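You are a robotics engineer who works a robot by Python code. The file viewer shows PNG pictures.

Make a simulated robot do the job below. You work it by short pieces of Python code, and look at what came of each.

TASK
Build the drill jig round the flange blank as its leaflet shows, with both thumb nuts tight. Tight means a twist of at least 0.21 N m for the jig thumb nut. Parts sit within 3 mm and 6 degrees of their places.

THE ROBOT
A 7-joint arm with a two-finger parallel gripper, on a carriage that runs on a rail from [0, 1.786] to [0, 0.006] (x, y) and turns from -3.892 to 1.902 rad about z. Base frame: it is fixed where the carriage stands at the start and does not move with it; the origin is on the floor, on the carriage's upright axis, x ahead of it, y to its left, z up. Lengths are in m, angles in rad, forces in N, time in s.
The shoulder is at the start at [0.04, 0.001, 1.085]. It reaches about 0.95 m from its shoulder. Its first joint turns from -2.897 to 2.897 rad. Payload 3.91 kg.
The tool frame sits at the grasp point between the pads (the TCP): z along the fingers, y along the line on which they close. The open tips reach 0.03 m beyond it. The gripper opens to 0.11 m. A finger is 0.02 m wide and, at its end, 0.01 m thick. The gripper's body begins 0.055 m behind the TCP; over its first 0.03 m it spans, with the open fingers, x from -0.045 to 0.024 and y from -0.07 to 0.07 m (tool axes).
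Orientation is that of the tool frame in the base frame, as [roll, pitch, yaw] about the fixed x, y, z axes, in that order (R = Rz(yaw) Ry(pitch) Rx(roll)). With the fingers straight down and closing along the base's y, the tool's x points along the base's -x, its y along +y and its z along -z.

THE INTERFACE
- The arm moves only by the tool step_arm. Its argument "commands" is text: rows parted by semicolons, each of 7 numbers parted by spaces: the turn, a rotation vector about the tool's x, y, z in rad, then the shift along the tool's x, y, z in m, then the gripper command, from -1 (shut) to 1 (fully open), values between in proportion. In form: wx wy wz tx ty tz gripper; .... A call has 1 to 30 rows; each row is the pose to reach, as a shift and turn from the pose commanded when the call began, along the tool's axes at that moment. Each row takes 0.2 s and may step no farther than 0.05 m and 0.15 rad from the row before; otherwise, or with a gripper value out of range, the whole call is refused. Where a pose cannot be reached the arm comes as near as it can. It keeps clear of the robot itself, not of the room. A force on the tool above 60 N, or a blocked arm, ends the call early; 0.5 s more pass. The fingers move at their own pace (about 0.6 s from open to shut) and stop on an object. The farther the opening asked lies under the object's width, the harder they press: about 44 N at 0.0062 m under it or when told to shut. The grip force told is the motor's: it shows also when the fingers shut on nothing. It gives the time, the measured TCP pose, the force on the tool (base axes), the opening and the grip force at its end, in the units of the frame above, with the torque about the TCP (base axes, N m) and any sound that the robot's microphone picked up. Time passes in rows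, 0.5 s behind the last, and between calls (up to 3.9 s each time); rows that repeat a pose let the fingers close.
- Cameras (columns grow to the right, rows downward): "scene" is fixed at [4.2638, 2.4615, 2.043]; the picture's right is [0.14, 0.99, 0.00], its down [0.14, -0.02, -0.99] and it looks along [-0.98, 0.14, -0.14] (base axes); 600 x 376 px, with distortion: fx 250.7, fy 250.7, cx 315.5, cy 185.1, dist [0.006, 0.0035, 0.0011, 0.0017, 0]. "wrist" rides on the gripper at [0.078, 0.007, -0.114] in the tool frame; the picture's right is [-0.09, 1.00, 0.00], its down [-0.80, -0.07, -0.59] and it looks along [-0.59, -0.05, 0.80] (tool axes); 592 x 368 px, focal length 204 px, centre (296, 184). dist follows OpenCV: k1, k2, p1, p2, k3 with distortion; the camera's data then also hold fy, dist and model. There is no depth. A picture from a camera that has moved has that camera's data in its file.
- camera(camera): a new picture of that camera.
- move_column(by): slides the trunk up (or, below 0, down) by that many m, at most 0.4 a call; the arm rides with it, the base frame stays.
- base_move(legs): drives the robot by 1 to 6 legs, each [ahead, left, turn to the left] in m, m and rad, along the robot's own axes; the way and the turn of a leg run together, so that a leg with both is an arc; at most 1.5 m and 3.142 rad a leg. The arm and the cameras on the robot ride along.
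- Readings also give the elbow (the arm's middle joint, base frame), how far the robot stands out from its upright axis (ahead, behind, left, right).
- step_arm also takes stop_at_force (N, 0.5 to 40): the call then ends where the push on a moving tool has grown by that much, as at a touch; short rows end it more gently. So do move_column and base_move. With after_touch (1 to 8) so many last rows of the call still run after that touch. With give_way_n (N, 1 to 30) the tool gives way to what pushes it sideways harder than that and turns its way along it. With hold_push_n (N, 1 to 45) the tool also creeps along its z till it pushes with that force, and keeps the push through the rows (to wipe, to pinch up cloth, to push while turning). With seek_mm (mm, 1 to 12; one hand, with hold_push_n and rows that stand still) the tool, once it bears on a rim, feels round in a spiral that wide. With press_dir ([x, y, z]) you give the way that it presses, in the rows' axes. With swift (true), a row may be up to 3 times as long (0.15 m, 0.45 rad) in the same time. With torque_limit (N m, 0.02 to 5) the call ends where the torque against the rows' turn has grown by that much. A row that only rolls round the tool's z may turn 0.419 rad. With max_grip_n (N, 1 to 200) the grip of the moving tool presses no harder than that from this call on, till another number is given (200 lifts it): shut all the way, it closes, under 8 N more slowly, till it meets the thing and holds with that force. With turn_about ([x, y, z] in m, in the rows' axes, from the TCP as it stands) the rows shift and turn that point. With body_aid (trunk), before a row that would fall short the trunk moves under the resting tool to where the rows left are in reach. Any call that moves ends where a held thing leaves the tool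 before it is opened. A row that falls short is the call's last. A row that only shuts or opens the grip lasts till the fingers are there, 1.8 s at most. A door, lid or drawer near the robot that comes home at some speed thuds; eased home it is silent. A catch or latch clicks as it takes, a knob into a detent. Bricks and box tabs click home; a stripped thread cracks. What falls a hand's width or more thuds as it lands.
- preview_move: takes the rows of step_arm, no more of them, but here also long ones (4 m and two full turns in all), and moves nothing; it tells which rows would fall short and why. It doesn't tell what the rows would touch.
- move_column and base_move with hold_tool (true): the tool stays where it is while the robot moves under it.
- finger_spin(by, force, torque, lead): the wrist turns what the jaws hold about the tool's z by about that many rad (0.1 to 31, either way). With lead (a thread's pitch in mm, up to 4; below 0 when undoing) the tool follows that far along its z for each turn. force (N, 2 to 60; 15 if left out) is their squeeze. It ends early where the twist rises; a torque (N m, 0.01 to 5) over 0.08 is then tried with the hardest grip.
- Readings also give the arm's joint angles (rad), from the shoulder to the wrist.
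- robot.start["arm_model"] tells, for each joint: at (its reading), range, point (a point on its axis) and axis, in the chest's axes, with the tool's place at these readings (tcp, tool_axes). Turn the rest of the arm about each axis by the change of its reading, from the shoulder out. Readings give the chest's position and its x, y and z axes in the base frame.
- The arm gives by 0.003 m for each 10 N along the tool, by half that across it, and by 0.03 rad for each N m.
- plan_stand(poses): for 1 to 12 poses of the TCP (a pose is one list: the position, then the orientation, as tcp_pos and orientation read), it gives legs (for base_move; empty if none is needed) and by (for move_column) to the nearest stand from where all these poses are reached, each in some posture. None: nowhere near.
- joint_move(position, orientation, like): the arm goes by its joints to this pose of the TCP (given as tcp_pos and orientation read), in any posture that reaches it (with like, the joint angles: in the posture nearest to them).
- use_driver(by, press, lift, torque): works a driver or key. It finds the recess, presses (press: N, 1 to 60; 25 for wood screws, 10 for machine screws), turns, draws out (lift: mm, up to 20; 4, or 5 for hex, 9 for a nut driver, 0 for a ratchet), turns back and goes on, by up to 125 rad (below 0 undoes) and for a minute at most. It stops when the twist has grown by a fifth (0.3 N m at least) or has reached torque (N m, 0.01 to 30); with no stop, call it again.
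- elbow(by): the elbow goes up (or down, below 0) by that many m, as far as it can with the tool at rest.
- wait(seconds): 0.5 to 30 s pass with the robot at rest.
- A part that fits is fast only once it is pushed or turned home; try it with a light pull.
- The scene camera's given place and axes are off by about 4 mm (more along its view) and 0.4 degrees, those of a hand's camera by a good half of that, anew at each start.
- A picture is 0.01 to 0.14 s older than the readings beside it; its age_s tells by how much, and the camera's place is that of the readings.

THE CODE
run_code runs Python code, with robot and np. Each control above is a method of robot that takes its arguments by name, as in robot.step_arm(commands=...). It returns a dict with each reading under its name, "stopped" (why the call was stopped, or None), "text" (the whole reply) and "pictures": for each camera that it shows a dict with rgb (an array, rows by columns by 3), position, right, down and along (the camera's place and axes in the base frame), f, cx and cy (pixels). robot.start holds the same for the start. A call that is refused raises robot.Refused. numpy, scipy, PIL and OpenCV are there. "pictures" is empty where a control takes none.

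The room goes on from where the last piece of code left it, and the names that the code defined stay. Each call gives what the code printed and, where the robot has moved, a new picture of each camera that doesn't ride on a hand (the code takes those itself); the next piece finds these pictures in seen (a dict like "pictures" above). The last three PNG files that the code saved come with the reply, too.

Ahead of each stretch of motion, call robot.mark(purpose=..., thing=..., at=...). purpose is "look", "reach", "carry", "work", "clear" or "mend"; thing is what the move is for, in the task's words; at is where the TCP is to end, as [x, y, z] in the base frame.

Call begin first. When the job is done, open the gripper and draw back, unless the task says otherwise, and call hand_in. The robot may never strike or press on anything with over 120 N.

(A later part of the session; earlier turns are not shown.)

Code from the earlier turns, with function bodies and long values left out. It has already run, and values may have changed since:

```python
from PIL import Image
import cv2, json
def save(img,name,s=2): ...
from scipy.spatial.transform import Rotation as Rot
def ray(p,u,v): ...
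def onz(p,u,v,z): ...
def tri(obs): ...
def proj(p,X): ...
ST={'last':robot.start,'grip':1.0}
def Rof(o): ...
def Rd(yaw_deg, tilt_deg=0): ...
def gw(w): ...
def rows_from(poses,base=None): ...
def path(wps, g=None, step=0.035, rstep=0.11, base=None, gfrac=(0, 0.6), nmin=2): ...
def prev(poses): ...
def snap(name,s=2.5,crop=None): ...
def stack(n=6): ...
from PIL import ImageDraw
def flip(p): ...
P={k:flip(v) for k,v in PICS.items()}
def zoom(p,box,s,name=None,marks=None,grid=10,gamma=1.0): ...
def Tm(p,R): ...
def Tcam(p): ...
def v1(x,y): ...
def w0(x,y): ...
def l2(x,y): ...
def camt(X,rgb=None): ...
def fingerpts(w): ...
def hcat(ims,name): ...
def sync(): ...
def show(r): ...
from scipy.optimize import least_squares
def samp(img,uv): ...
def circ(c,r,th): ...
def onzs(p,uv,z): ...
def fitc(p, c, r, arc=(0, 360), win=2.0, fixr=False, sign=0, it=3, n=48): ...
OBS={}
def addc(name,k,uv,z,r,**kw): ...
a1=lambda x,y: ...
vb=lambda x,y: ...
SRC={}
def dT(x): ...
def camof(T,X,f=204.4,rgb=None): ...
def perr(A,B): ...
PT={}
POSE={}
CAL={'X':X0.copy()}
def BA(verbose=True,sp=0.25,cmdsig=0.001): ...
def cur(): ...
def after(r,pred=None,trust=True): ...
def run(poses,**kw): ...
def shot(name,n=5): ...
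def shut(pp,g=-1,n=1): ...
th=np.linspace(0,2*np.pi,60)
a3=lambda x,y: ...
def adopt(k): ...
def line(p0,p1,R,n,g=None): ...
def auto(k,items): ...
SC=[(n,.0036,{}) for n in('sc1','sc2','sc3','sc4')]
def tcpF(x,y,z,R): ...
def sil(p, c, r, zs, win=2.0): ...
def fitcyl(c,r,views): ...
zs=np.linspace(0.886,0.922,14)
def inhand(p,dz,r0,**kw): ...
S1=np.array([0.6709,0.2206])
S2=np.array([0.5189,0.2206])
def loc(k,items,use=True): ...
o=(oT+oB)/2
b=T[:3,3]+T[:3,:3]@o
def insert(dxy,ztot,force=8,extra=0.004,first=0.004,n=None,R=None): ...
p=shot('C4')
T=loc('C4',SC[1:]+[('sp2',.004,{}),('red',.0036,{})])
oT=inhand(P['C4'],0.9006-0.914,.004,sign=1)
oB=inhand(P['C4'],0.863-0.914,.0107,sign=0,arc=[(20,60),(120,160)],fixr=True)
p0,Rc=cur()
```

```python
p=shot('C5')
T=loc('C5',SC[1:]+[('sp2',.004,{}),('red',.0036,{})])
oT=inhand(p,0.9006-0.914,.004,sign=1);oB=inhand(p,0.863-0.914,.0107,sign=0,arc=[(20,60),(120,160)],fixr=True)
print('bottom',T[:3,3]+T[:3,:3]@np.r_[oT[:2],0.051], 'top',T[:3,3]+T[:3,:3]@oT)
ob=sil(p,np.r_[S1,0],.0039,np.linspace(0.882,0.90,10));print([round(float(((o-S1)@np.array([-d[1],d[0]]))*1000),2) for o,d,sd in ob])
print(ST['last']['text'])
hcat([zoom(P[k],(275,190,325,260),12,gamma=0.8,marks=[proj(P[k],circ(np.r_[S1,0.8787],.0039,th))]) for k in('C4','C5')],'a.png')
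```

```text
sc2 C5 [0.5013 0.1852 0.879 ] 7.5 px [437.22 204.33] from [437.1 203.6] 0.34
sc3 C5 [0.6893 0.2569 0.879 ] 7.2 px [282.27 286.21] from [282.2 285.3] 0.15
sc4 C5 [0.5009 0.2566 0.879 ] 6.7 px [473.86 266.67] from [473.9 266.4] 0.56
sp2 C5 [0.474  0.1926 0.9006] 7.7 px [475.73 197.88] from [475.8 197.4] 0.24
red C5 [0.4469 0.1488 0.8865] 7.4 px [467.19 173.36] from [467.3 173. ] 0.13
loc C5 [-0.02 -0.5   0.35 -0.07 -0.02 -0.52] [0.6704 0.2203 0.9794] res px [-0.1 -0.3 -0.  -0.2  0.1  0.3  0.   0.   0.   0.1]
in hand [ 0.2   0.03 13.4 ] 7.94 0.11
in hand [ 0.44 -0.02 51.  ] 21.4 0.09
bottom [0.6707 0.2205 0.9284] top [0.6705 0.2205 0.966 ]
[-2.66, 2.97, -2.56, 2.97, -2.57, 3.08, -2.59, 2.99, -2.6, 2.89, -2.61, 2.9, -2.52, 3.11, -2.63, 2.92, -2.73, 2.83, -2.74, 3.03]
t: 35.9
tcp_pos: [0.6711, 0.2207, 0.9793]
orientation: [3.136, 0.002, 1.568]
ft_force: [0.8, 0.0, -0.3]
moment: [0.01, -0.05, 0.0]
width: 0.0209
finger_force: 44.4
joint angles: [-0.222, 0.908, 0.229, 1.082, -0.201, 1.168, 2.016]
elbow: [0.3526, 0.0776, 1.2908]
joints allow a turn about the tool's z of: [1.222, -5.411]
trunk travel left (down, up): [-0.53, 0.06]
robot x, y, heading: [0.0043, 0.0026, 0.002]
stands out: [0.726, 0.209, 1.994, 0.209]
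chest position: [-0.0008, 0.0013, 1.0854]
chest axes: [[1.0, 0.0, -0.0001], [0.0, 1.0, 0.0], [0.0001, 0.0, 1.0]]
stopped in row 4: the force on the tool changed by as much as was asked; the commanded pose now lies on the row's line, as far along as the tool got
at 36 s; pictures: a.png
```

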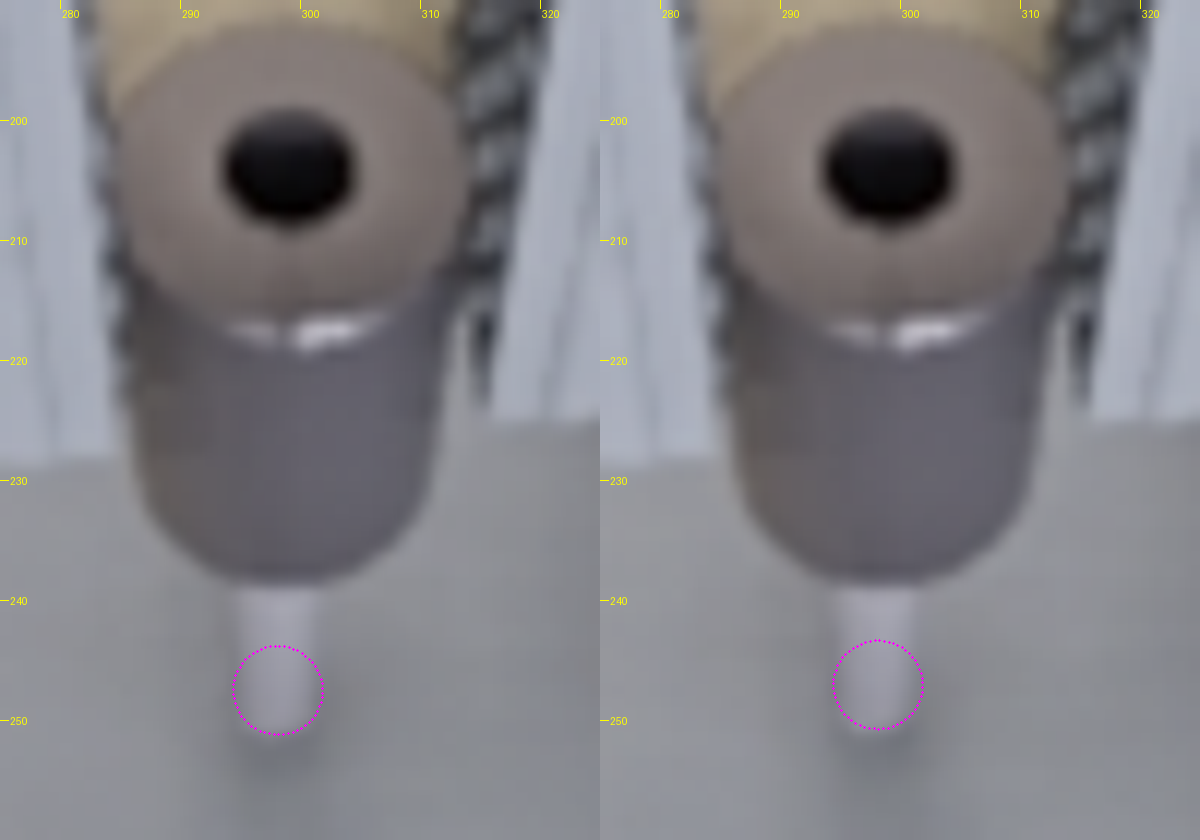

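```python
def seek(mm=2,push=10,n=5,**kw):
    p0,Rc=cur();return run([(p0,Rc,ST['grip'])]*n,hold_push_n=push,seek_mm=mm,**kw)
r=seek(2,10)
p=shot('C6');zoom(p,(220,150,560,320),5,'a.png',gamma=0.8)
```

```text
t 49.7 est [0.6717 0.2205 0.9311] meas [0.6717 0.2205 0.9311] rpy [-179.99    0.01   90.11] F [1.1, 0.5, 0.5] M [0.0, -0.03, -0.01] w 0.0209 44.6 stopped stopped in row 5: it sank and bears again, or is held from two sides; the commanded pose is now the measured one
   > mean force: [1.78, 0.02, 5.52]
   > joints allow a turn about the tool's z of: [1.396, -5.411]
   > the tool went since the first touch: [0.0011, 0.0, -0.049]
   > stopped in row 5: it sank and bears again, or is held from two sides; the commanded pose is now the measured one
at 50 s; pictures: scene, a.png
```

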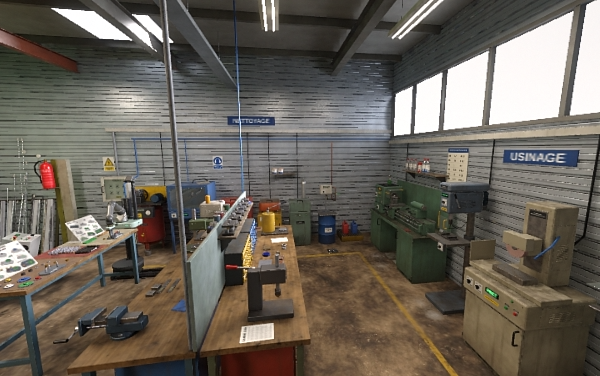

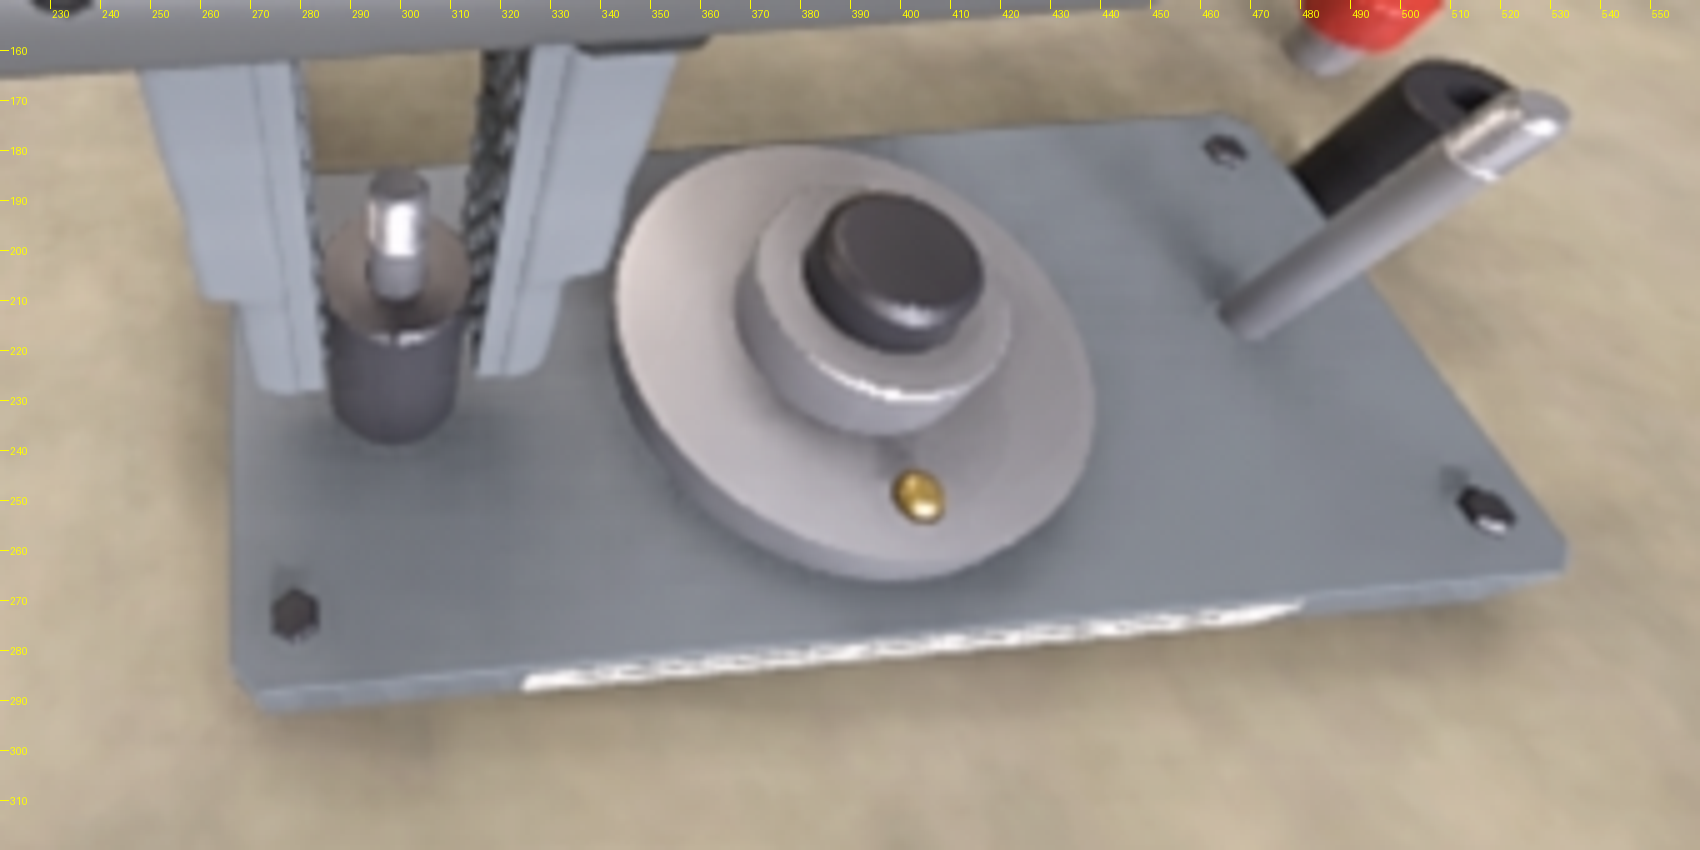

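```python
T=loc('C6',SC[1:])
p=P['C6']
oB=inhand(p,0.863-0.914,.0107,sign=0,arc=[(20,160)],fixr=True)
print('bottom',T[:3,3]+T[:3,:3]@np.r_[0.0003,0,0.051], 'top',T[:3,3]+T[:3,:3]@oT)
ob=sil(p,np.r_[S1,0],.0039,np.linspace(0.922,0.934,8));print([round(float(((o-S1)@np.array([-d[1],d[0]]))*1000),2) for o,d,sd in ob])
ob=sil(p,np.r_[S2,0],.0039,np.linspace(0.885,0.92,8));print([round(float(((o-S2)@np.array([-d[1],d[0]]))*1000),2) for o,d,sd in ob])
zoom(p,(275,175,325,245),14,'a.png',gamma=0.8,marks=[proj(p,circ(np.r_[S1,0.9376],.0031,th)),proj(p,circ(np.r_[S1,0.9166],.004,th))])
```

```text
sc2 C6 [0.5005 0.1843 0.879 ] 8.0 px [465.07 180.23] from [464.6 180.2] 0.48
sc3 C6 [0.6896 0.2564 0.879 ] 7.4 px [279.11 273.21] from [279.4 272.9] 0.29
sc4 C6 [0.5001 0.2562 0.879 ] 7.1 px [517.36 251.63] from [516.7 251.9] 0.75
loc C6 [-0.17 -0.25 -0.53 -0.06 -0.2  -0.18] [0.6715 0.2203 0.9306] res px [-0.1 -0.1  0.1 -0.1  0.   0.3]
in hand [ 0.58  0.01 51.  ] 21.4 0.17
bottom [0.6715 0.2206 0.8796] top [0.6716 0.2205 0.9172]
[-2.8, 2.8, -2.88, 3.69, -2.82, 4.3, -2.77, 4.29, -2.85, 4.29, -2.86, 4.28, -2.8, 4.28, -3.58, 3.45]
[-3.9, 4.05, -3.83, 4.05, -3.83, 4.04, -3.83, 4.11, -3.9, 4.59, -3.83, 4.5, -3.84, 4.55, -4.02, 4.47]
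at 50 s; pictures: a.png
```

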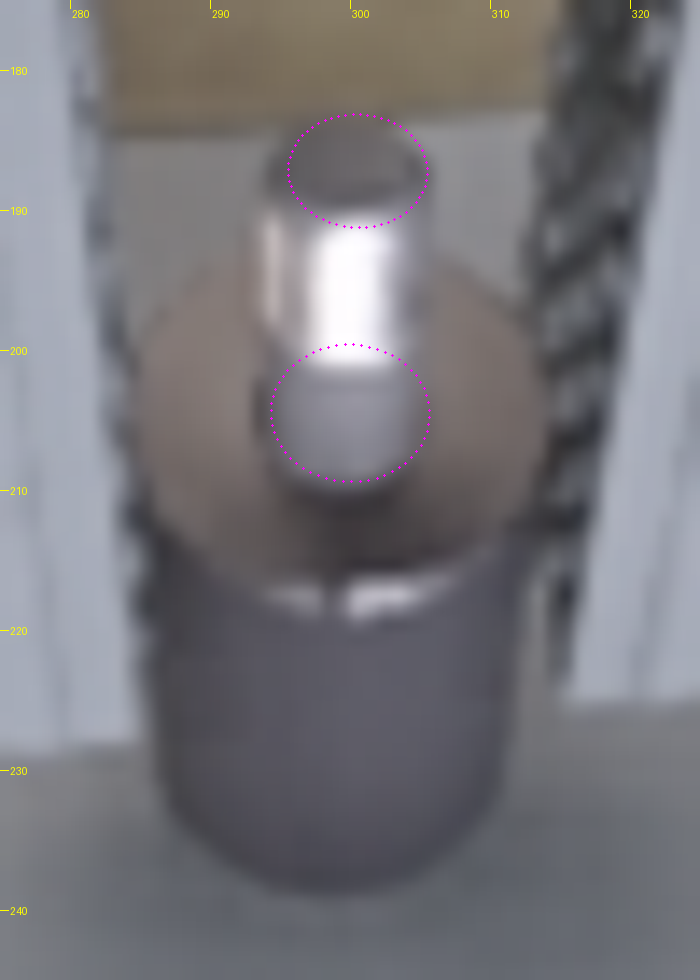

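```python
S1=np.array([0.6713,0.2207]);S2=np.array([0.5192,0.2208])
p0,Rc=cur();sp=PT['sp2'].copy()
robot.mark(purpose='clear',thing='spacer',at=list(p0+[0,0,0.05]))
r=run([(p0,Rd(90),gw(0.042))])
robot.mark(purpose='reach',thing='second spacer',at=[sp[0],sp[1],0.914])
r=run(path([(p0+[-0.001,-0.002,0.04],Rd(90)),([0.62,0.195,0.99],Rd(90)),([0.50,0.188,0.98],Rd(90)),([sp[0],sp[1],0.95],Rd(90))],step=0.035))
p=shot('D1');zoom(p,(40,150,400,320),5,'a.png',gamma=0.8,marks=[proj(p,PT[n]) for n in('sc1','sc2','sc3','sc4','st1','st2','sp2','red','yel')])
```

```text
t 50.2 est [0.6715 0.2203 0.9307] meas [0.6716 0.2205 0.9311] rpy [-179.99    0.01   90.11] F [-0.4, 0.6, 0.4] M [0.02, 0.02, 0.01] w 0.0421 0.0 stopped None
   > joints allow a turn about the tool's z of: [1.396, -5.411]
t 52.5 est [0.4735 0.1921 0.9494] meas [0.4735 0.1921 0.949 ] rpy [-180.      0.04   90.08] F [0.0, -0.6, -0.7] M [-0.04, 0.0, 0.01] w 0.0421 0.1 stopped None
   > joints allow a turn about the tool's z of: [1.92, -5.934]
at 52 s; pictures: scene, a.png
```

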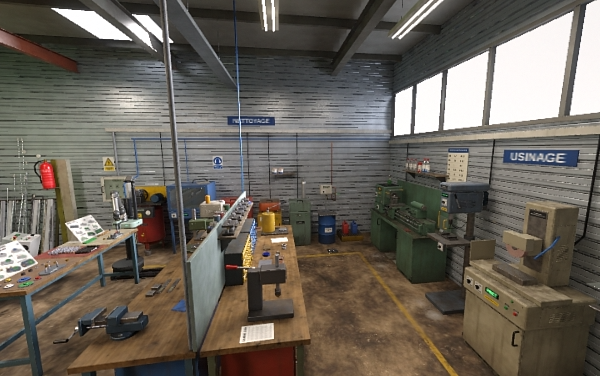

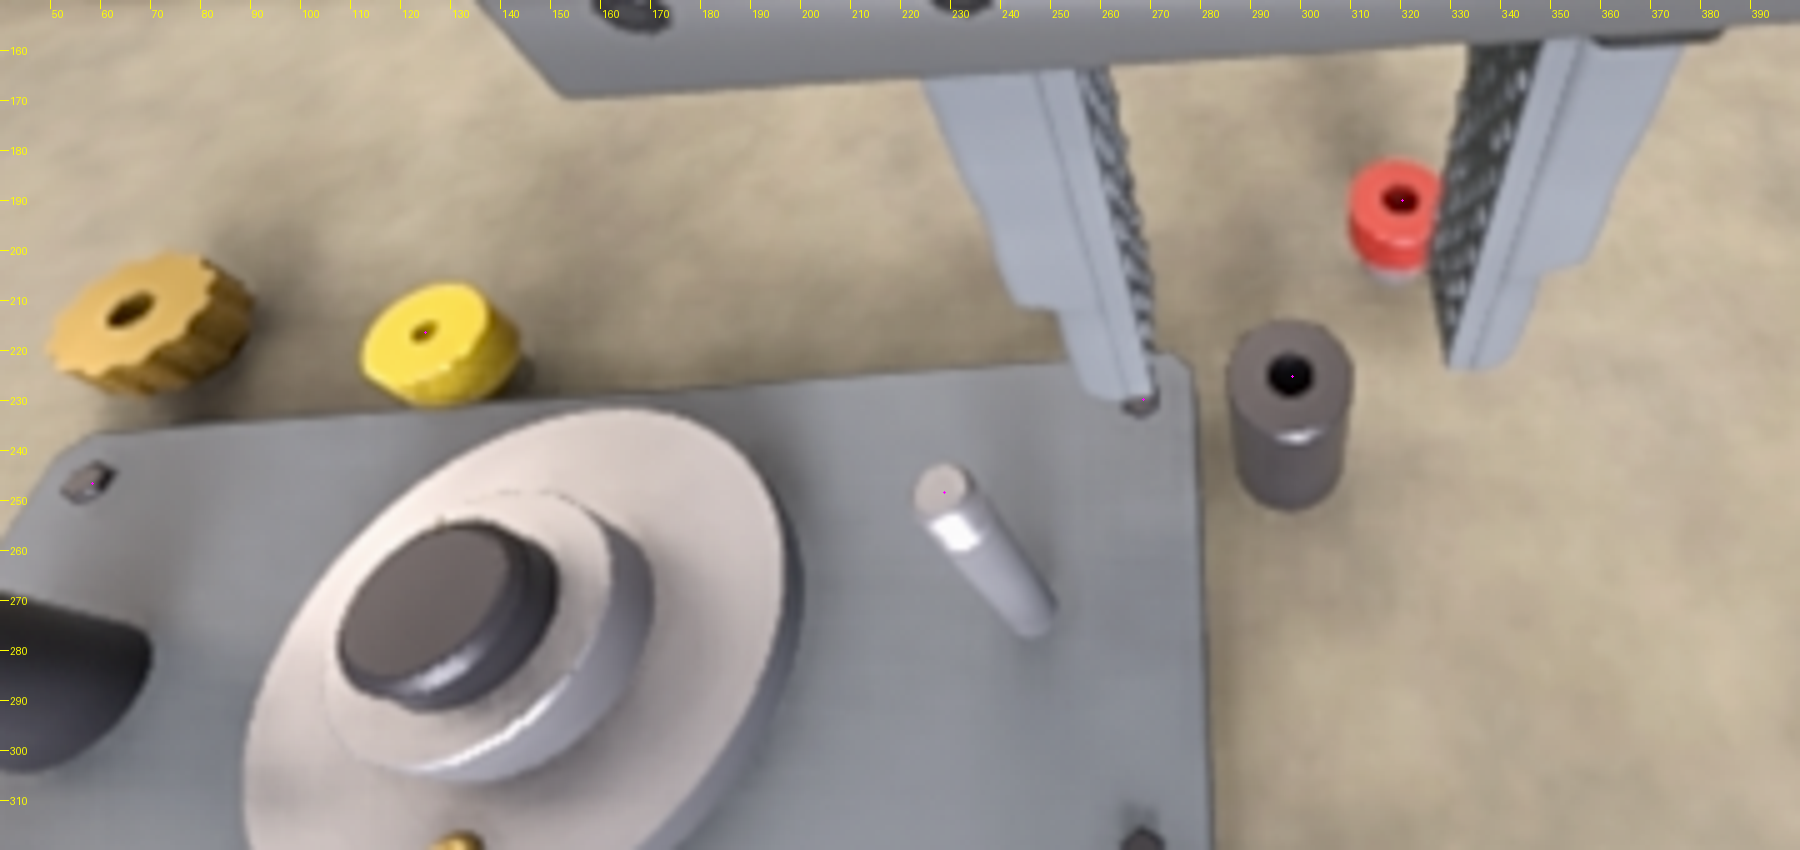

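```python
auto('D1',[('sc4',.0036,{}),('sc1',.0036,{}),('sp2',.004,{}),('red',.0036,{}),('yel',.002,dict(win=1.5)),('nut1',.004,{}),('st2',.003,dict(sign=-1,win=1.3,arc=(140,400)))])
OBS.pop(('st1','B3'),None);OBS.pop(('st2','B3'),None)
BA(False)
for n in('st1','st2','hole','sp2','red','yel','nut1'):print(n,PT[n])
s2=fitcyl(PT['st2'],.004,[(k,zs) for k in('A3','A4','B3','B4','C1','C3','C4','C5','C6','D1')])
for k in POSE: P[k]['T']=POSE[k]
print([ (k,POSE[k][:3,3]) for k in('C4','C5','C6','D1')])
adopt('D1');sp=PT['sp2'].copy()
r=run(shut(path([([sp[0],sp[1],0.914],Rd(90))],step=0.018)))
p=shot('D2')
oT=inhand(p,0.9006-0.914,.004,sign=1);oB=inhand(p,0.863-0.914,.0107,sign=1,arc=(30,150),fixr=True)
zoom(p,(200,160,360,280),8,'a.png',gamma=0.7,marks=[proj(p,circ(sp,.004,th)),proj(p,circ(PT['st2'],.003,th))])
```

```text
sc4 D1 [0.5015 0.2561 0.879 ] 6.9 px [268.42 321.18] from [269.5 321.4] 0.37
sc1 D1 [0.6901 0.1842 0.8789] 8.1 px [ 57.51 246.6 ] from [ 58.5 246.7] 0.43
sp2 D1 [0.4739 0.1918 0.9006] 7.8 px [298.08 225.06] from [298.5 225.3] 0.08
red D1 [0.4469 0.148  0.8865] 7.4 px [320.15 189.92] from [320.5 190.1] 0.11
yel D1 [0.6353 0.1625 0.8867] 4.3 px [124.9  216.36] from [125.2 216.6] 0.1
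nut1 D1 [0.7015 0.1485 0.8798] 7.5 px [ 66.23 212.08] from [ 66.3 212.3] 0.16
st2 D1 [0.5194 0.2203 0.9376] 5.9 px [228.03 247.95] from [228.9 248.5] 0.14
X [ 0.0738  0.0086 -0.1107] rot [ 0.0007  0.0012 -0.0019] pad [0.0009 0.0096] rms 0.0949721102318331
bad {}
st1 [0.6711 0.2204 0.9376]
st2 [0.5189 0.2206 0.9376]
hole [0.5952 0.221  0.8787]
sp2 [0.4736 0.192  0.9007]
red [0.4467 0.1483 0.8867]
yel [0.6349 0.1628 0.8866]
nut1 [0.7013 0.1488 0.8797]
cyl [0.5191 0.2207 0.0039] {'A3': -0.06, 'A4': -0.12, 'B3': 0.04, 'B4': 0.08, 'C1': 0.34, 'C3': -0.12, 'C4': 0.01, 'C5': 0.01, 'C6': 0.12, 'D1': 0.37}
[('C4', array([0.6708, 0.2198, 0.9792])), ('C5', array([0.6704, 0.2204, 0.9794])), ('C6', array([0.6714, 0.2203, 0.9306])), ('D1', array([0.4731, 0.1922, 0.9492]))]
t 54.1 est [0.4737 0.1919 0.914 ] meas [0.474  0.1917 0.914 ] rpy [-179.87    0.03   90.11] F [-0.3, 0.5, -0.8] M [0.02, -0.05, 0.0] w 0.0206 43.9 stopped None
   > joints allow a turn about the tool's z of: [1.92, -5.934]
in hand [-0.3   0.01 13.4 ] 8.02 0.13
in hand [-0.03  0.13 51.  ] 21.4 0.11
at 54 s; pictures: scene, a.png
```

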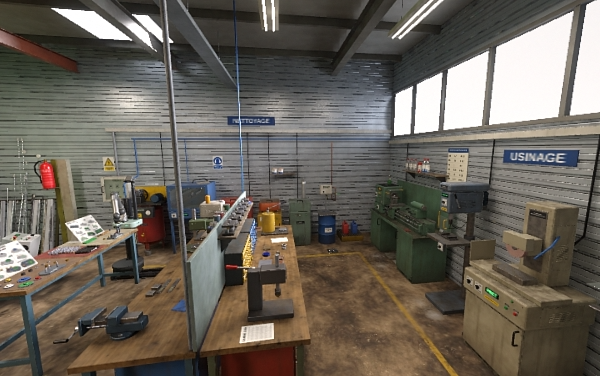

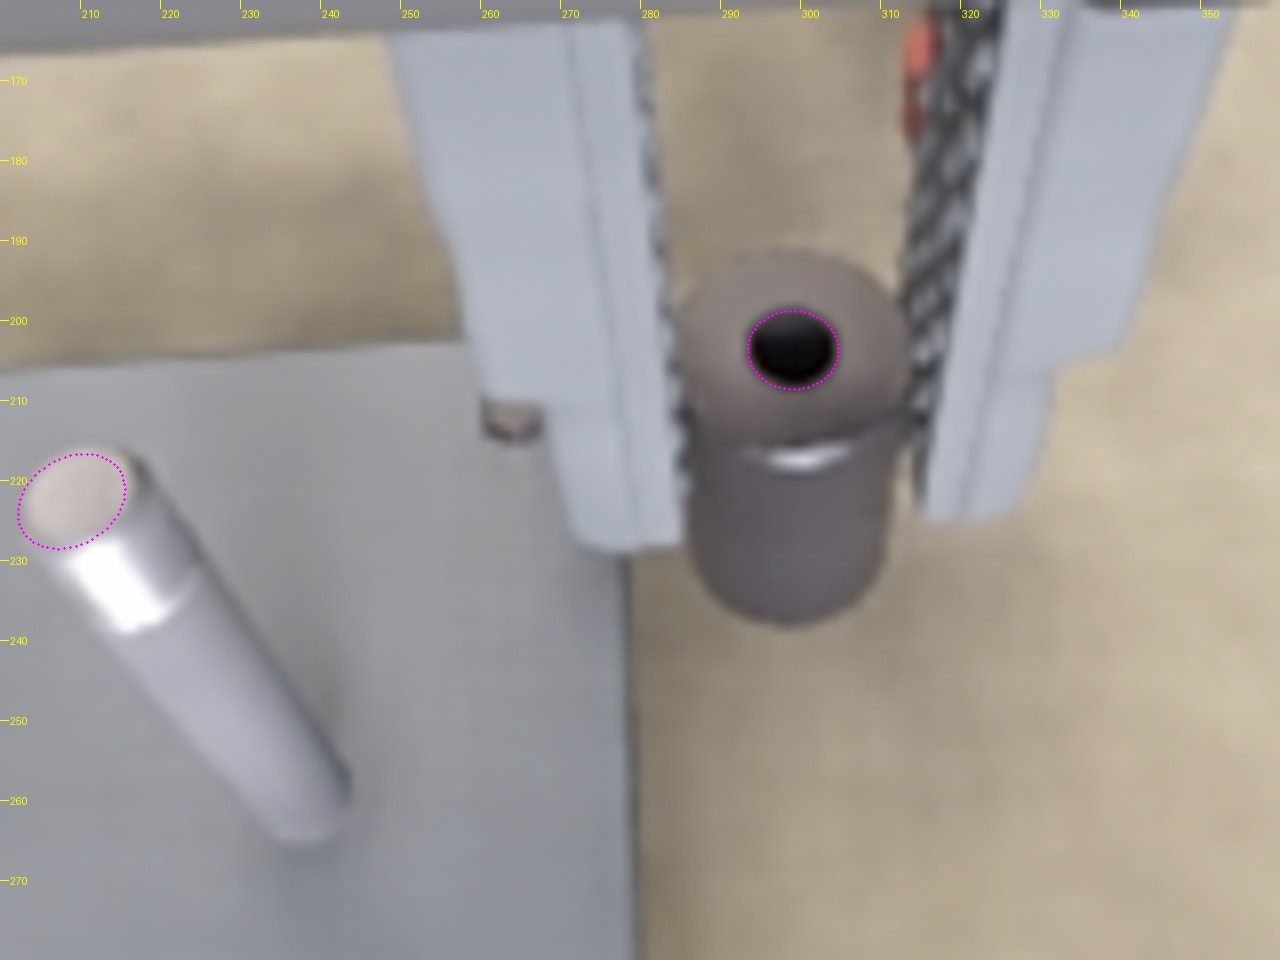

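```python
S2=np.array([0.5191,0.2207])
robot.mark(purpose='carry',thing='second spacer',at=[S2[0],S2[1],0.9305])
r=run(path([([0.475,0.193,0.96],Rd(90)),([0.49,0.203,1.002],Rd(90)),([0.514,0.2175,1.004],Rd(90)),([S2[0],S2[1],0.994],Rd(90))],step=0.025))
p=shot('D3')
T=loc('D3',SC[:1]+SC[2:]+[('red',.0036,{}),('yel',.002,dict(win=1.5)),('nut1',.004,{})])
oT=inhand(p,0.9006-0.914,.004,sign=1)
b=T[:3,3]+T[:3,:3]@np.r_[oT[:2],0.0518];print('bottom',b)
ob=sil(p,np.r_[S2,0],.0039,np.linspace(0.884,0.912,8));print([round(float(((o-S2)@np.array([-d[1],d[0]]))*1000),2) for o,d,sd in ob])
zoom(p,(80,150,420,320),5,'a.png',gamma=0.8,marks=[proj(p,PT[n]) for n in('sc1','sc2','sc3','sc4','st1','st2','red','yel')]+[proj(p,circ(np.r_[S2,0.8787],.0039,th))])
```

```text
t 55.9 est [0.5197 0.221  0.9938] meas [0.5204 0.2214 0.9936] rpy [-179.83    0.11   90.18] F [-0.8, -0.5, -1.9] M [0.04, 0.02, 0.0] w 0.0206 44.1 stopped None
   > joints allow a turn about the tool's z of: [1.745, -5.76]
sc1 D3 [0.6888 0.1843 0.8792] 7.4 px [150.49 231.85] from [150.2 232. ] 0.43
sc3 D3 [0.6889 0.2561 0.8792] 6.9 px [124.93 302.25] from [124.5 302.5] 0.54
sc4 D3 [0.5004 0.2562 0.8792] 7.0 px [319.88 284.55] from [319.4 284.7] 0.16
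red D3 [0.4462 0.1477 0.8867] 7.5 px [349.   188.73] from [348.7 189.2] 0.13
yel D3 [0.6347 0.1625 0.8866] 4.0 px [199.2  209.01] from [198.9 209.2] 0.09
nut1 D3 [0.7011 0.1486 0.8797] 7.5 px [149.82 205.9 ] from [149.6 206. ] 0.1
loc D3 [ 0.39  0.15 -0.23  0.16 -0.24 -0.24] [0.5201 0.2212 0.9936] res px [-0.  -0.  -0.1  0.  -0.1 -0.1  0.   0.2  0.   0.   0.1 -0.1]
in hand [-0.3   0.01 13.4 ] 8.0 0.11
bottom [0.52   0.2208 0.9418]
[-3.46, 2.38, -3.36, 2.3, -3.37, 2.42, -3.38, 2.55, -3.39, 2.67, -3.49, 2.69, -3.7, 2.81, -3.8, 3.02]
at 56 s; pictures: scene, a.png
```

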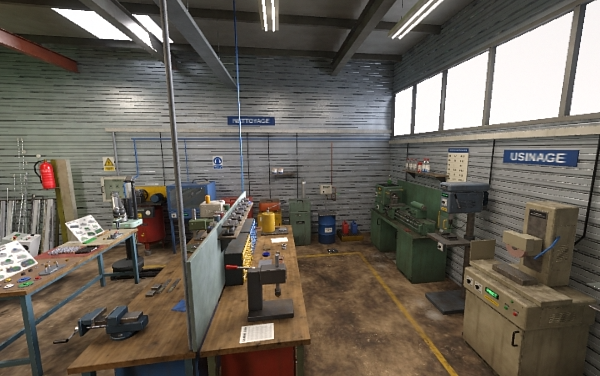

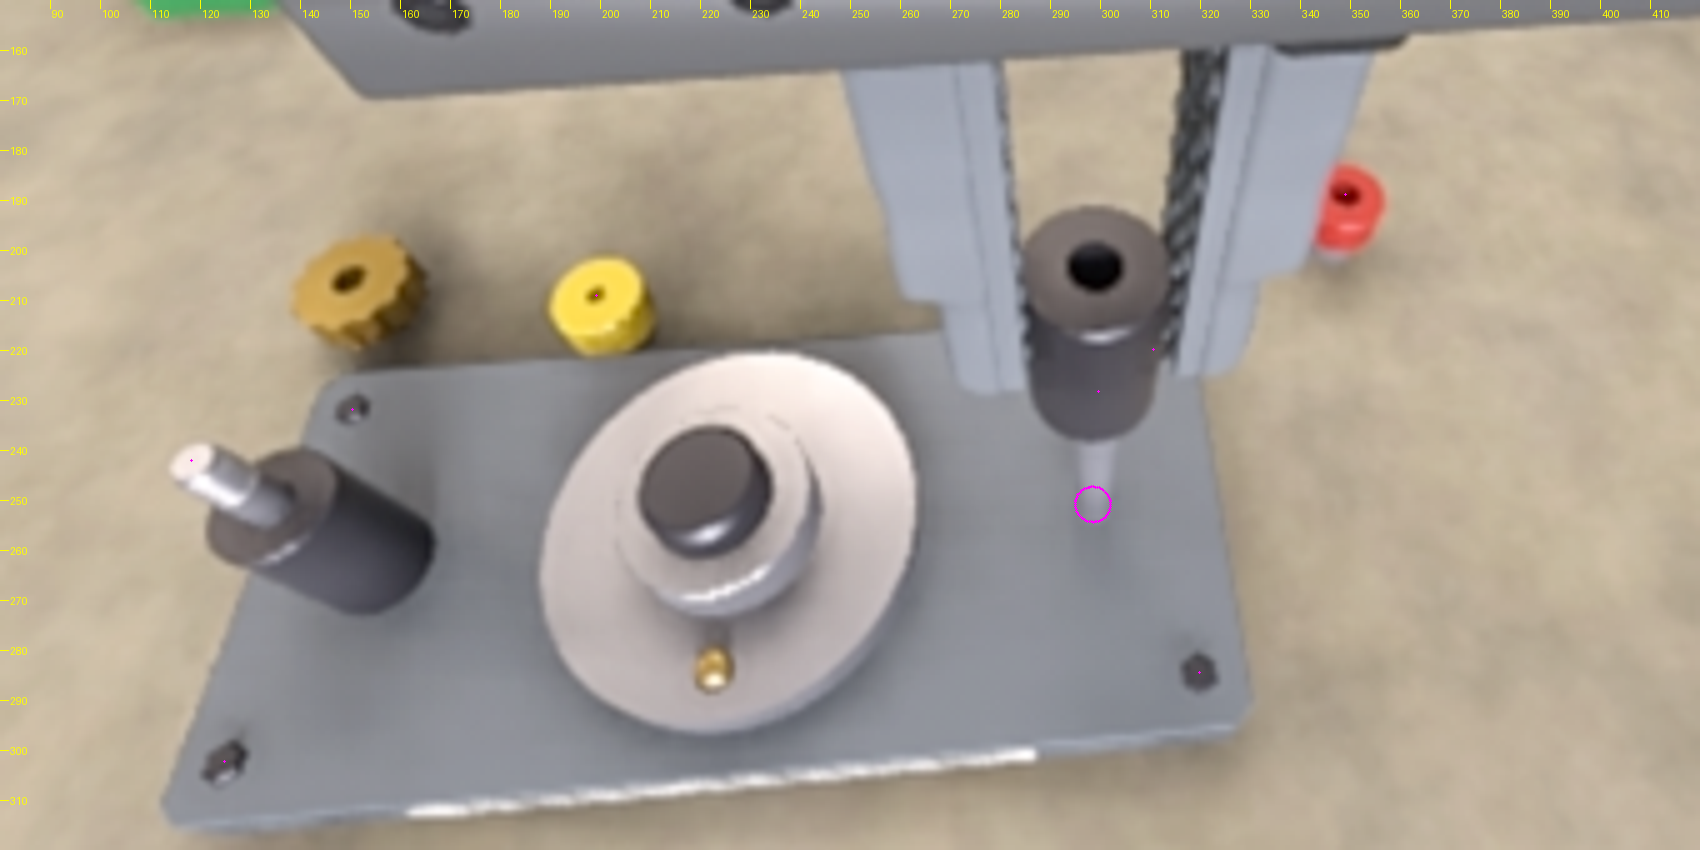

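```python
S2=np.array([0.5188,0.2207])
r=insert(S2-b[:2],b[2]-0.8787,first=0.002)
if cur()[0][2]>0.94:
    p=shot('D4');T=loc('D4',SC[:1]+SC[2:]+[('yel',.002,dict(win=1.5)),('nut1',.004,{})])
    print('bottom',T[:3,3]+T[:3,:3]@np.r_[oT[:2],0.0518])
    r=seek(1.5,14)
p=shot('D5');zoom(p,(20,150,420,330),4,'a.png',gamma=0.8)
```

```text
seat z 0.93049921209245
t 57.7 est [0.5191 0.2206 0.9784] meas [0.5191 0.2206 0.9784] rpy [-179.92    0.03   90.11] F [0.7, -0.6, -0.5] M [0.02, -0.04, -0.02] w 0.0206 43.6 stopped stopped in row 6: the force on the tool changed by as much as was asked; the commanded pose now lies on the row's line, as far along as the tool got
   > joints allow a turn about the tool's z of: [1.745, -5.76]
   > stopped in row 6: the force on the tool changed by as much as was asked; the commanded pose now lies on the row's line, as far along as the tool got
sc1 D4 [0.6895 0.1844 0.8792] 7.7 px [141.37 226.75] from [141.6 226.9] 0.32
sc3 D4 [0.6896 0.256  0.8792] 7.2 px [112.13 300.69] from [112.4 301. ] 0.54
sc4 D4 [0.5016 0.2562 0.8792] 7.2 px [319.87 281.8 ] from [320.5 281.8] 0.21
yel D4 [0.6353 0.1626 0.8866] 4.3 px [193.01 202.89] from [193.3 203. ] 0.11
nut1 D4 [0.7016 0.1486 0.8797] 7.6 px [141.51 199.85] from [141.7 200. ] 0.09
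loc D4 [-0.48  0.19  0.2   0.1   0.09  0.35] [0.5186 0.2208 0.9786] res px [ 0.   0.  -0.   0.   0.1 -0.1  0.   0.   0.   0. ]
bottom [0.5185 0.2205 0.9268]
t 77.8 est [0.5191 0.222  0.93  ] meas [0.5191 0.222  0.93  ] rpy [179.79  -0.01  89.08] F [1.3, -1.1, 5.4] M [0.0, -0.04, 0.02] w 0.0206 44.4 stopped None
   > mean force: [2.2, -1.07, 5.61]
   > joints allow a turn about the tool's z of: [1.745, -5.76]
   > the tool went since the first touch: [0.0001, 0.0002, 0.0]
at 78 s; pictures: scene, a.png
```

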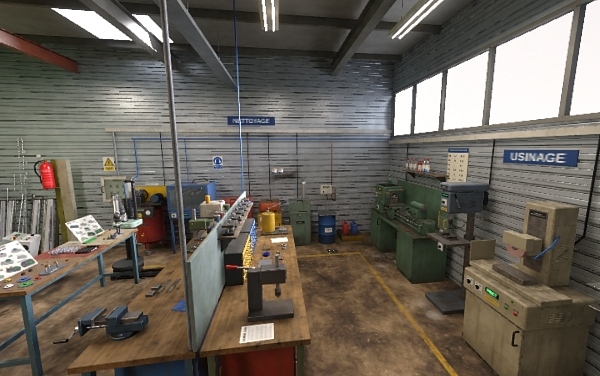

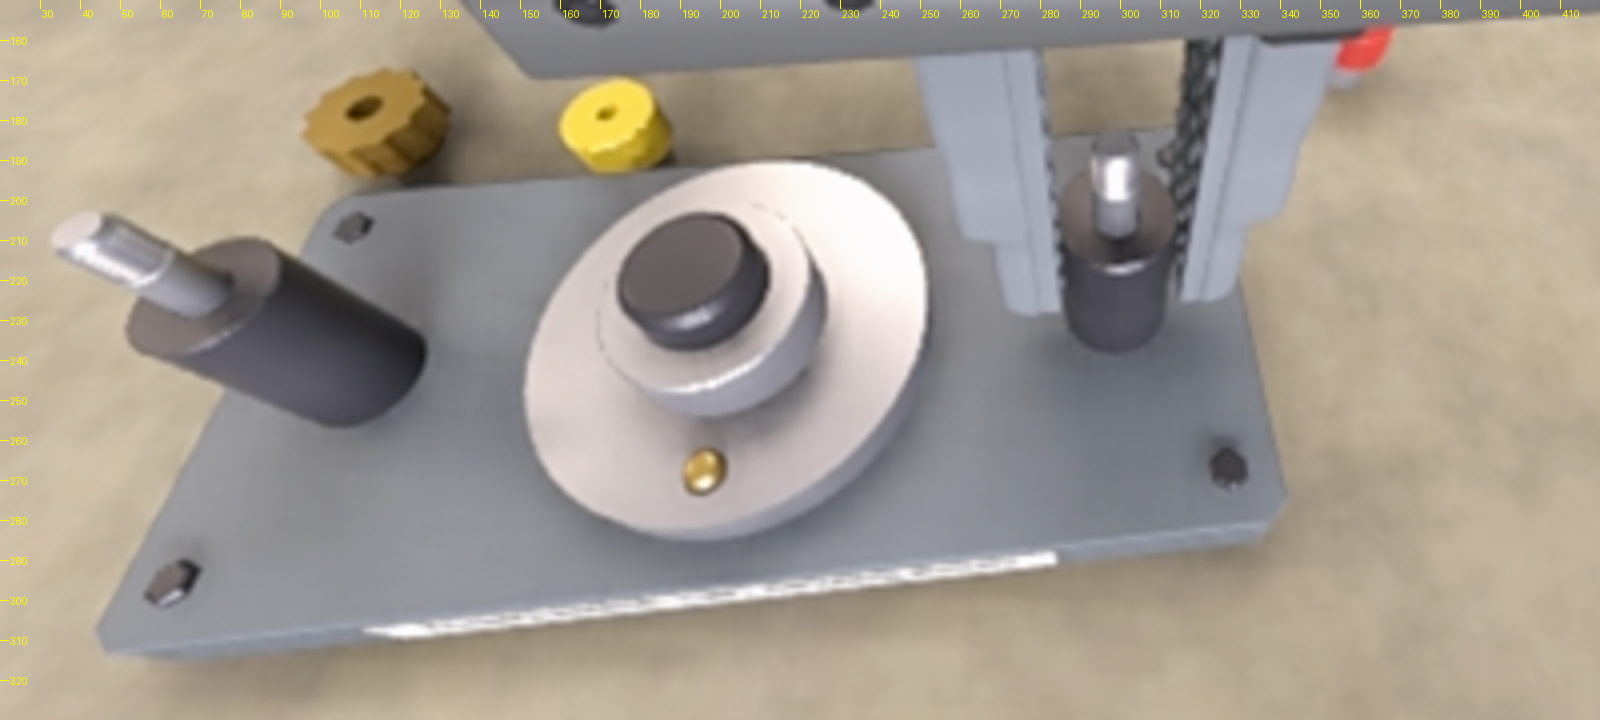

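```python
T=loc('D5',SC[:1]+SC[2:]+[('yel',.002,dict(win=1.5)),('nut1',.004,{})]);print('bottom',T[:3,3]+T[:3,:3]@np.r_[oT[:2],0.0518])
def ortho(p,x0,x1,y0,y1,z,res=0.0002,grid=0.01,marks=None):
    xs=np.arange(x1,x0,-res);ys=np.arange(y0,y1,res);X,Y=np.meshgrid(xs,ys)
    uv=proj(p,np.stack([X,Y,np.full_like(X,z)],-1))
    im=Image.fromarray(cv2.remap(p['rgb'],(uv[...,0]-.5).astype(np.float32),(uv[...,1]-.5).astype(np.float32),cv2.INTER_CUBIC));d=ImageDraw.Draw(im)
    for x in np.arange(np.ceil(x0/grid)*grid,x1,grid): u=(x1-x)/res;d.line([(u,0),(u,8)],fill=(255,255,0));d.text((u+2,8),'%.0f'%(x*1000),fill=(255,0,0))
    for y in np.arange(np.ceil(y0/grid)*grid,y1,grid): v=(y-y0)/res;d.line([(0,v),(8,v)],fill=(255,255,0));d.text((10,v-5),'%.0f'%(y*1000),fill=(255,0,0))
    for m in (marks or []):
        for q in np.atleast_2d(m): u,v=(x1-q[0])/res,(q[1]-y0)/res;d.ellipse([u-1,v-1,u+1,v+1],fill=(255,0,255))
    return im
ortho(P['A1'],0.62,0.84,-0.1,0.05,0.875,marks=[PT[n] for n in('gS1','gS2','gR','gB','gY')]).save('a.png')
print({n:PT[n] for n in('gS1','gS2','gR','gB','gY')})
print('leaflet corner',tri([(P['A1'],293/3,140+97/3),(P['L2'],581/3,150+340/3),(P['B1'],1677/3,140+425/3)]))
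print('leaflet corner2',tri([(P['A1'],1259/3,140+59/3),(P['L2'],1224/3,150+346/3),(P['L1'],1137/2.5,883/2.5)]))
print(tri([(P['L2'],790/3,150+197/3),(P['L1'],671/2.5,713/2.5)]),tri([(P['L2'],791/3,150+65/3),(P['L1'],672/2.5,576/2.5)]))
zoom(P['B1'],(480,220,592,368),7,'b.png')
```

```text
sc1 D5 [0.6893 0.1851 0.8792] 7.9 px [108.36 206.99] from [108.9 206.4] 0.4
sc3 D5 [0.6897 0.2568 0.8792] 7.2 px [ 62.9  295.37] from [ 64.  294.5] 0.67
sc4 D5 [0.5015 0.2572 0.8792] 7.2 px [327.11 267.21] from [327.6 265.8] 0.36
yel D5 [0.6352 0.1635 0.8866] 4.2 px [171.71 178.41] from [172.2 177.8] 0.18
nut1 D5 [0.7013 0.1494 0.8797] 7.8 px [111.21 177.08] from [111.5 176.6] 0.11
loc D5 [-0.42 -0.73  0.15 -0.21  0.14  1.28] [0.5187 0.2212 0.9301] res px [-0.   0.   0.1  0.1  0.  -0.2  0.  -0.  -0.2  0. ]
bottom [0.5188 0.2209 0.8783]
{'gS1': array([0.8074, 0.0022, 0.8751]), 'gS2': array([ 0.6557, -0.0002,  0.8751]), 'gR': array([0.7605, 0.0013, 0.8751]), 'gB': array([0.7076, 0.0169, 0.8751]), 'gY': array([ 0.7081, -0.0162,  0.8751])}
leaflet corner (array([ 0.7792, -0.0643,  0.8689]), [0.0013, 0.0006, 0.001])
leaflet corner2 (array([ 0.3719, -0.0389,  0.8823]), [0.002, 0.0005, 0.0021])
(array([ 0.6323, -0.0878,  0.9635]), [0.0002, 0.0002]) (array([ 0.6319, -0.1365,  1.0321]), [0.0003, 0.0003])
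at 78 s; pictures: a.png, b.png
```

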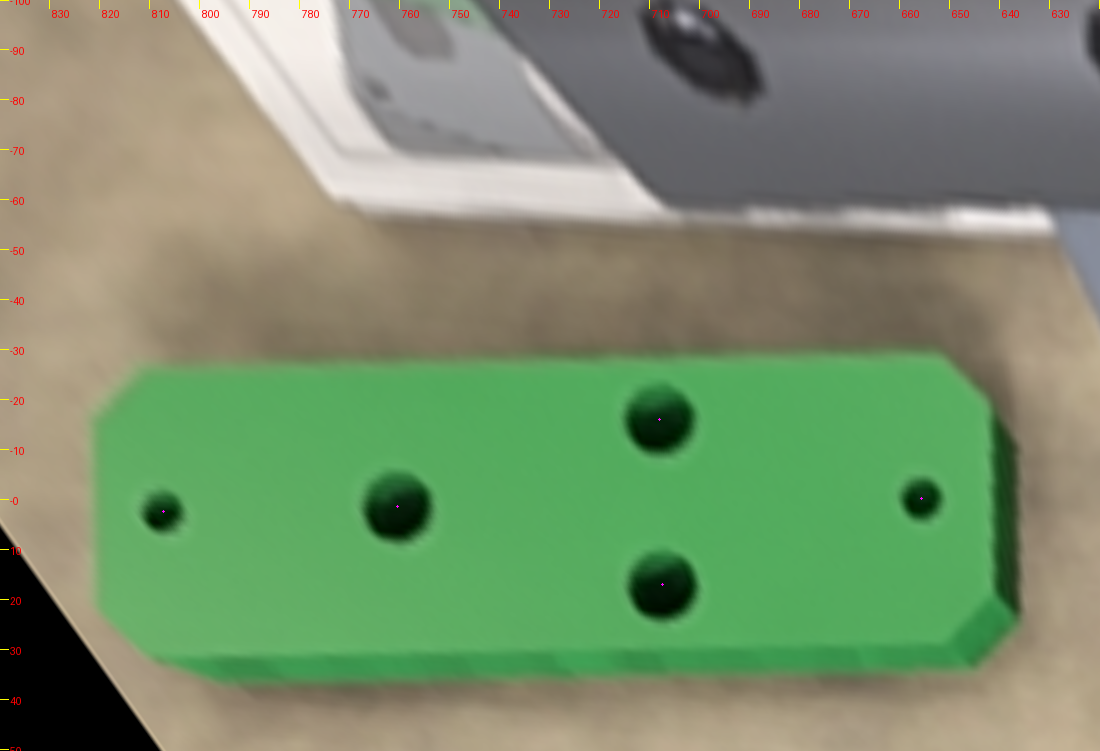

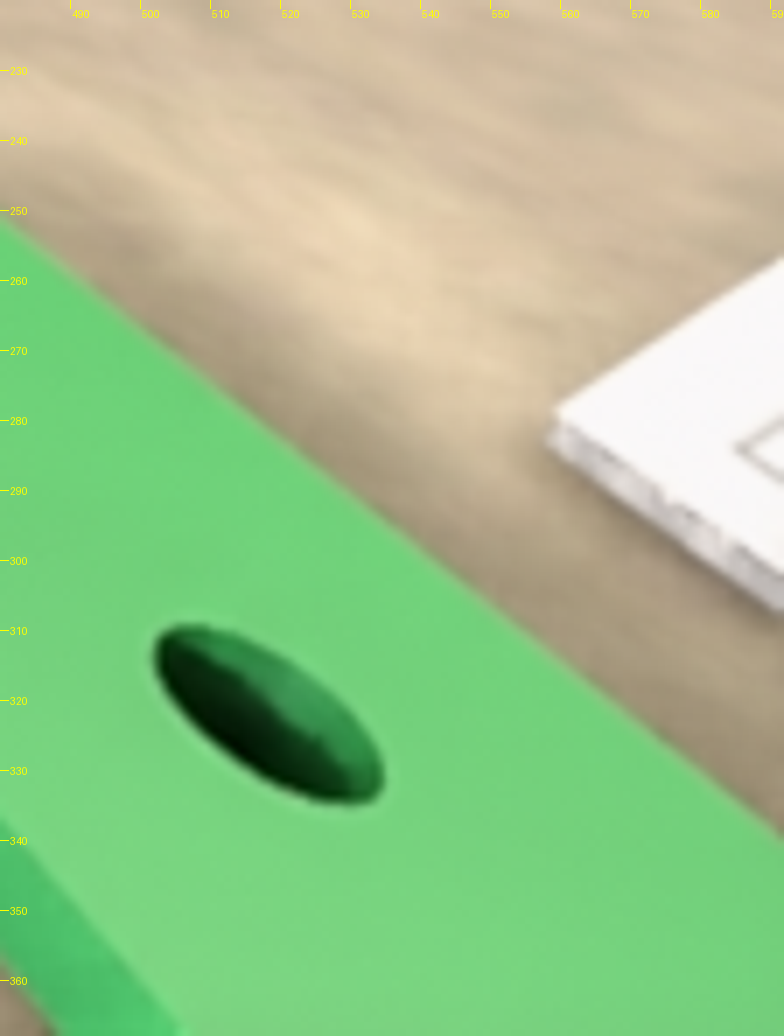

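```python
TL=Tm((SRC['L1']['rd'][:3,3]+SRC['L1']['cam'][:3,3]+SRC['L1']['cmd'][:3,3])/3,Rot.from_matrix([SRC['L1'][s][:3,:3] for s in('rd','cam')]).mean())
P['L1'].update(camof(TL,CAL['X'],rgb=P['L1']['rgb']))
print('corner1',tri([(P['A1'],293/3,140+96/3),(P['L2'],580/3,150+338/3),(P['B1'],559,279),(P['L1'],450/2.5,875/2.5)]))
print('corner2',tri([(P['A1'],1259/3,140+57/3),(P['L2'],1224/3,150+345/3),(P['L1'],1137/2.5,881/2.5)]))
print(tri([(P['L2'],790/3,150+197/3),(P['L1'],671/2.5,713/2.5)]),tri([(P['L2'],791/3,150+65/3),(P['L1'],672/2.5,576/2.5)]))
pts=np.array([[x,-0.062,0.869] for x in np.linspace(0.37,0.78,40)])
ims=[zoom(P['L2'],(180,240,420,280),7,marks=[proj(P['L2'],pts)]),zoom(P['A1'],(80,145,430,185),5,marks=[proj(P['A1'],pts)]),zoom(P['L1'],(170,330,470,368),5,marks=[proj(P['L1'],pts)])]
def vcat(ims,name):
    im=Image.new('RGB',(max(i.width for i in ims),sum(i.height for i in ims)));y=0
    for i in ims: im.paste(i,(0,y));y+=i.height
    im.save(name)
vcat(ims,'a.png')
```

```text
corner1 (array([ 0.7807, -0.0661,  0.8688]), [0.0005, 0.0005, 0.0003, 0.0002])
corner2 (array([ 0.3651, -0.0494,  0.873 ]), [0.0007, 0.0007, 0.001])
(array([ 0.6381, -0.1119,  0.9465]), [0.0003, 0.0003]) (array([ 0.6368, -0.1597,  1.0222]), [0.0005, 0.0005])
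at 78 s; pictures: a.png
```

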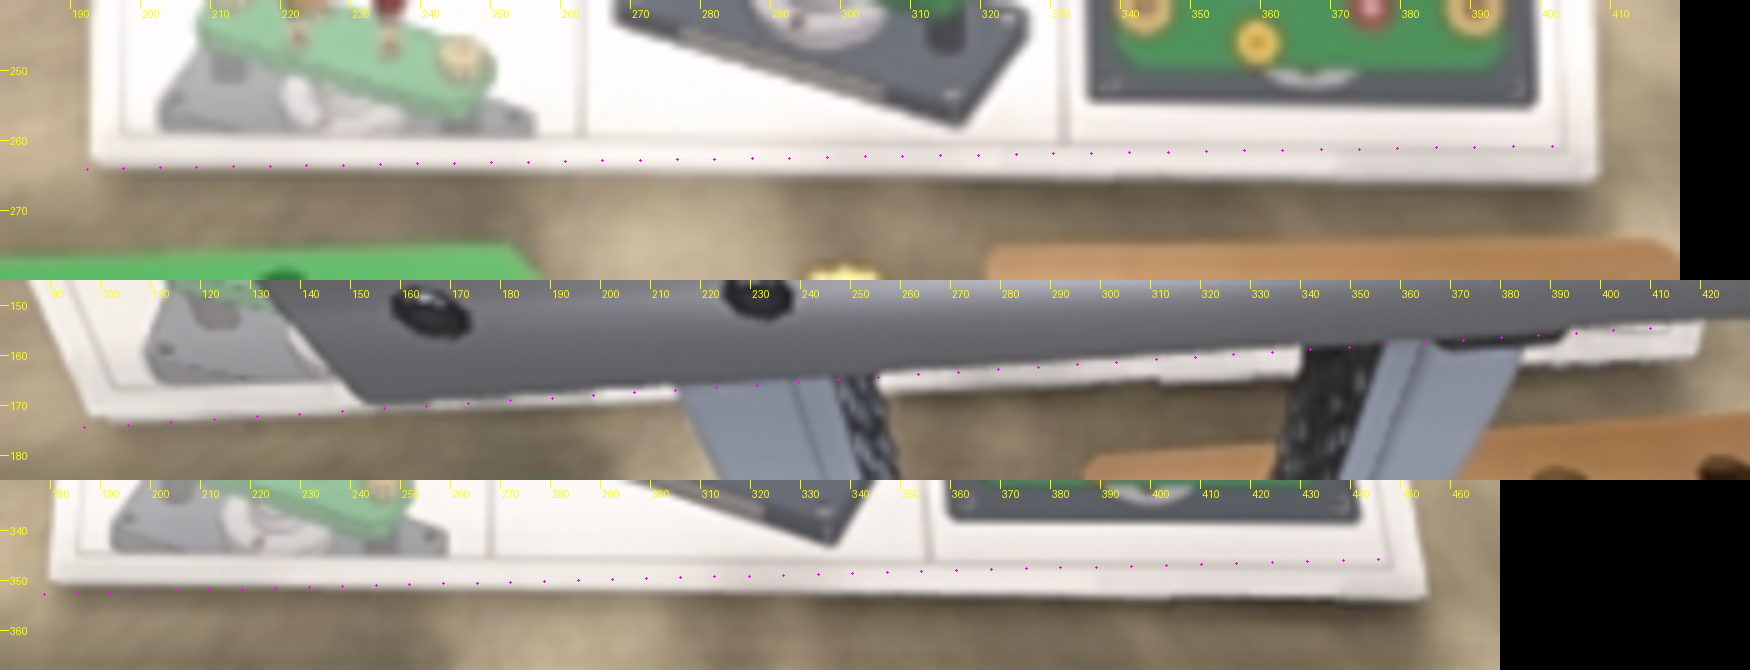

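```python
pc=(PT['gS1']+PT['gS2'])/2;d=PT['gS1']-PT['gS2'];pa=np.degrees(np.arctan2(d[1],d[0]));print(pc,pa)
p0,Rc=cur()
pp=path([(p0+[0.001,-0.002,0.042],Rd(88)),([0.57,0.16,0.99],Rd(66)),([0.69,0.04,0.975],Rd(18)),([pc[0],pc[1],0.93],Rd(pa))],g=gw(0.078),step=0.035,rstep=0.125,gfrac=(0.3,0.7))
prev(pp)
robot.mark(purpose='clear',thing='second spacer',at=list(p0+[0,0,0.05]))
r=run([(p0,Rc,gw(0.042))])
robot.mark(purpose='reach',thing='green bush plate',at=[pc[0],pc[1],0.8955])
r=run(path([(p0+[0.001,-0.002,0.042],Rd(88)),([0.57,0.16,0.99],Rd(66)),([0.69,0.04,0.975],Rd(18)),([pc[0],pc[1],0.93],Rd(pa))],g=gw(0.078),step=0.035,rstep=0.125,gfrac=(0.3,0.7)))
p=shot('E1');zoom(p,(100,140,592,368),3,'a.png',grid=20,marks=[proj(p,PT[n]) for n in('gS1','gS2','gR','gB','gY','nut1')])
```

```text
[0.7315 0.001  0.8751] 0.9256605281582908
15 every row is in reach
t 78.7 est [0.5187 0.2214 0.9301] meas [0.519  0.2221 0.9301] rpy [179.78   0.02  89.18] F [-0.6, 0.1, 0.2] M [-0.06, 0.0, -0.01] w 0.0416 0.0 stopped None
   > mean force: [0.12, -0.13, 0.34]
   > joints allow a turn about the tool's z of: [1.745, -5.76]
t 82.2 est [0.7351 0.0049 0.9251] meas [0.7351 0.0049 0.9251] rpy [-179.73    0.51    1.95] F [0.3, -0.3, -0.7] M [-0.01, -0.03, 0.01] w 0.0776 0.0 stopped None
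   > joints allow a turn about the tool's z of: [0.0, -6.283]
at 82 s; pictures: scene, a.png
```

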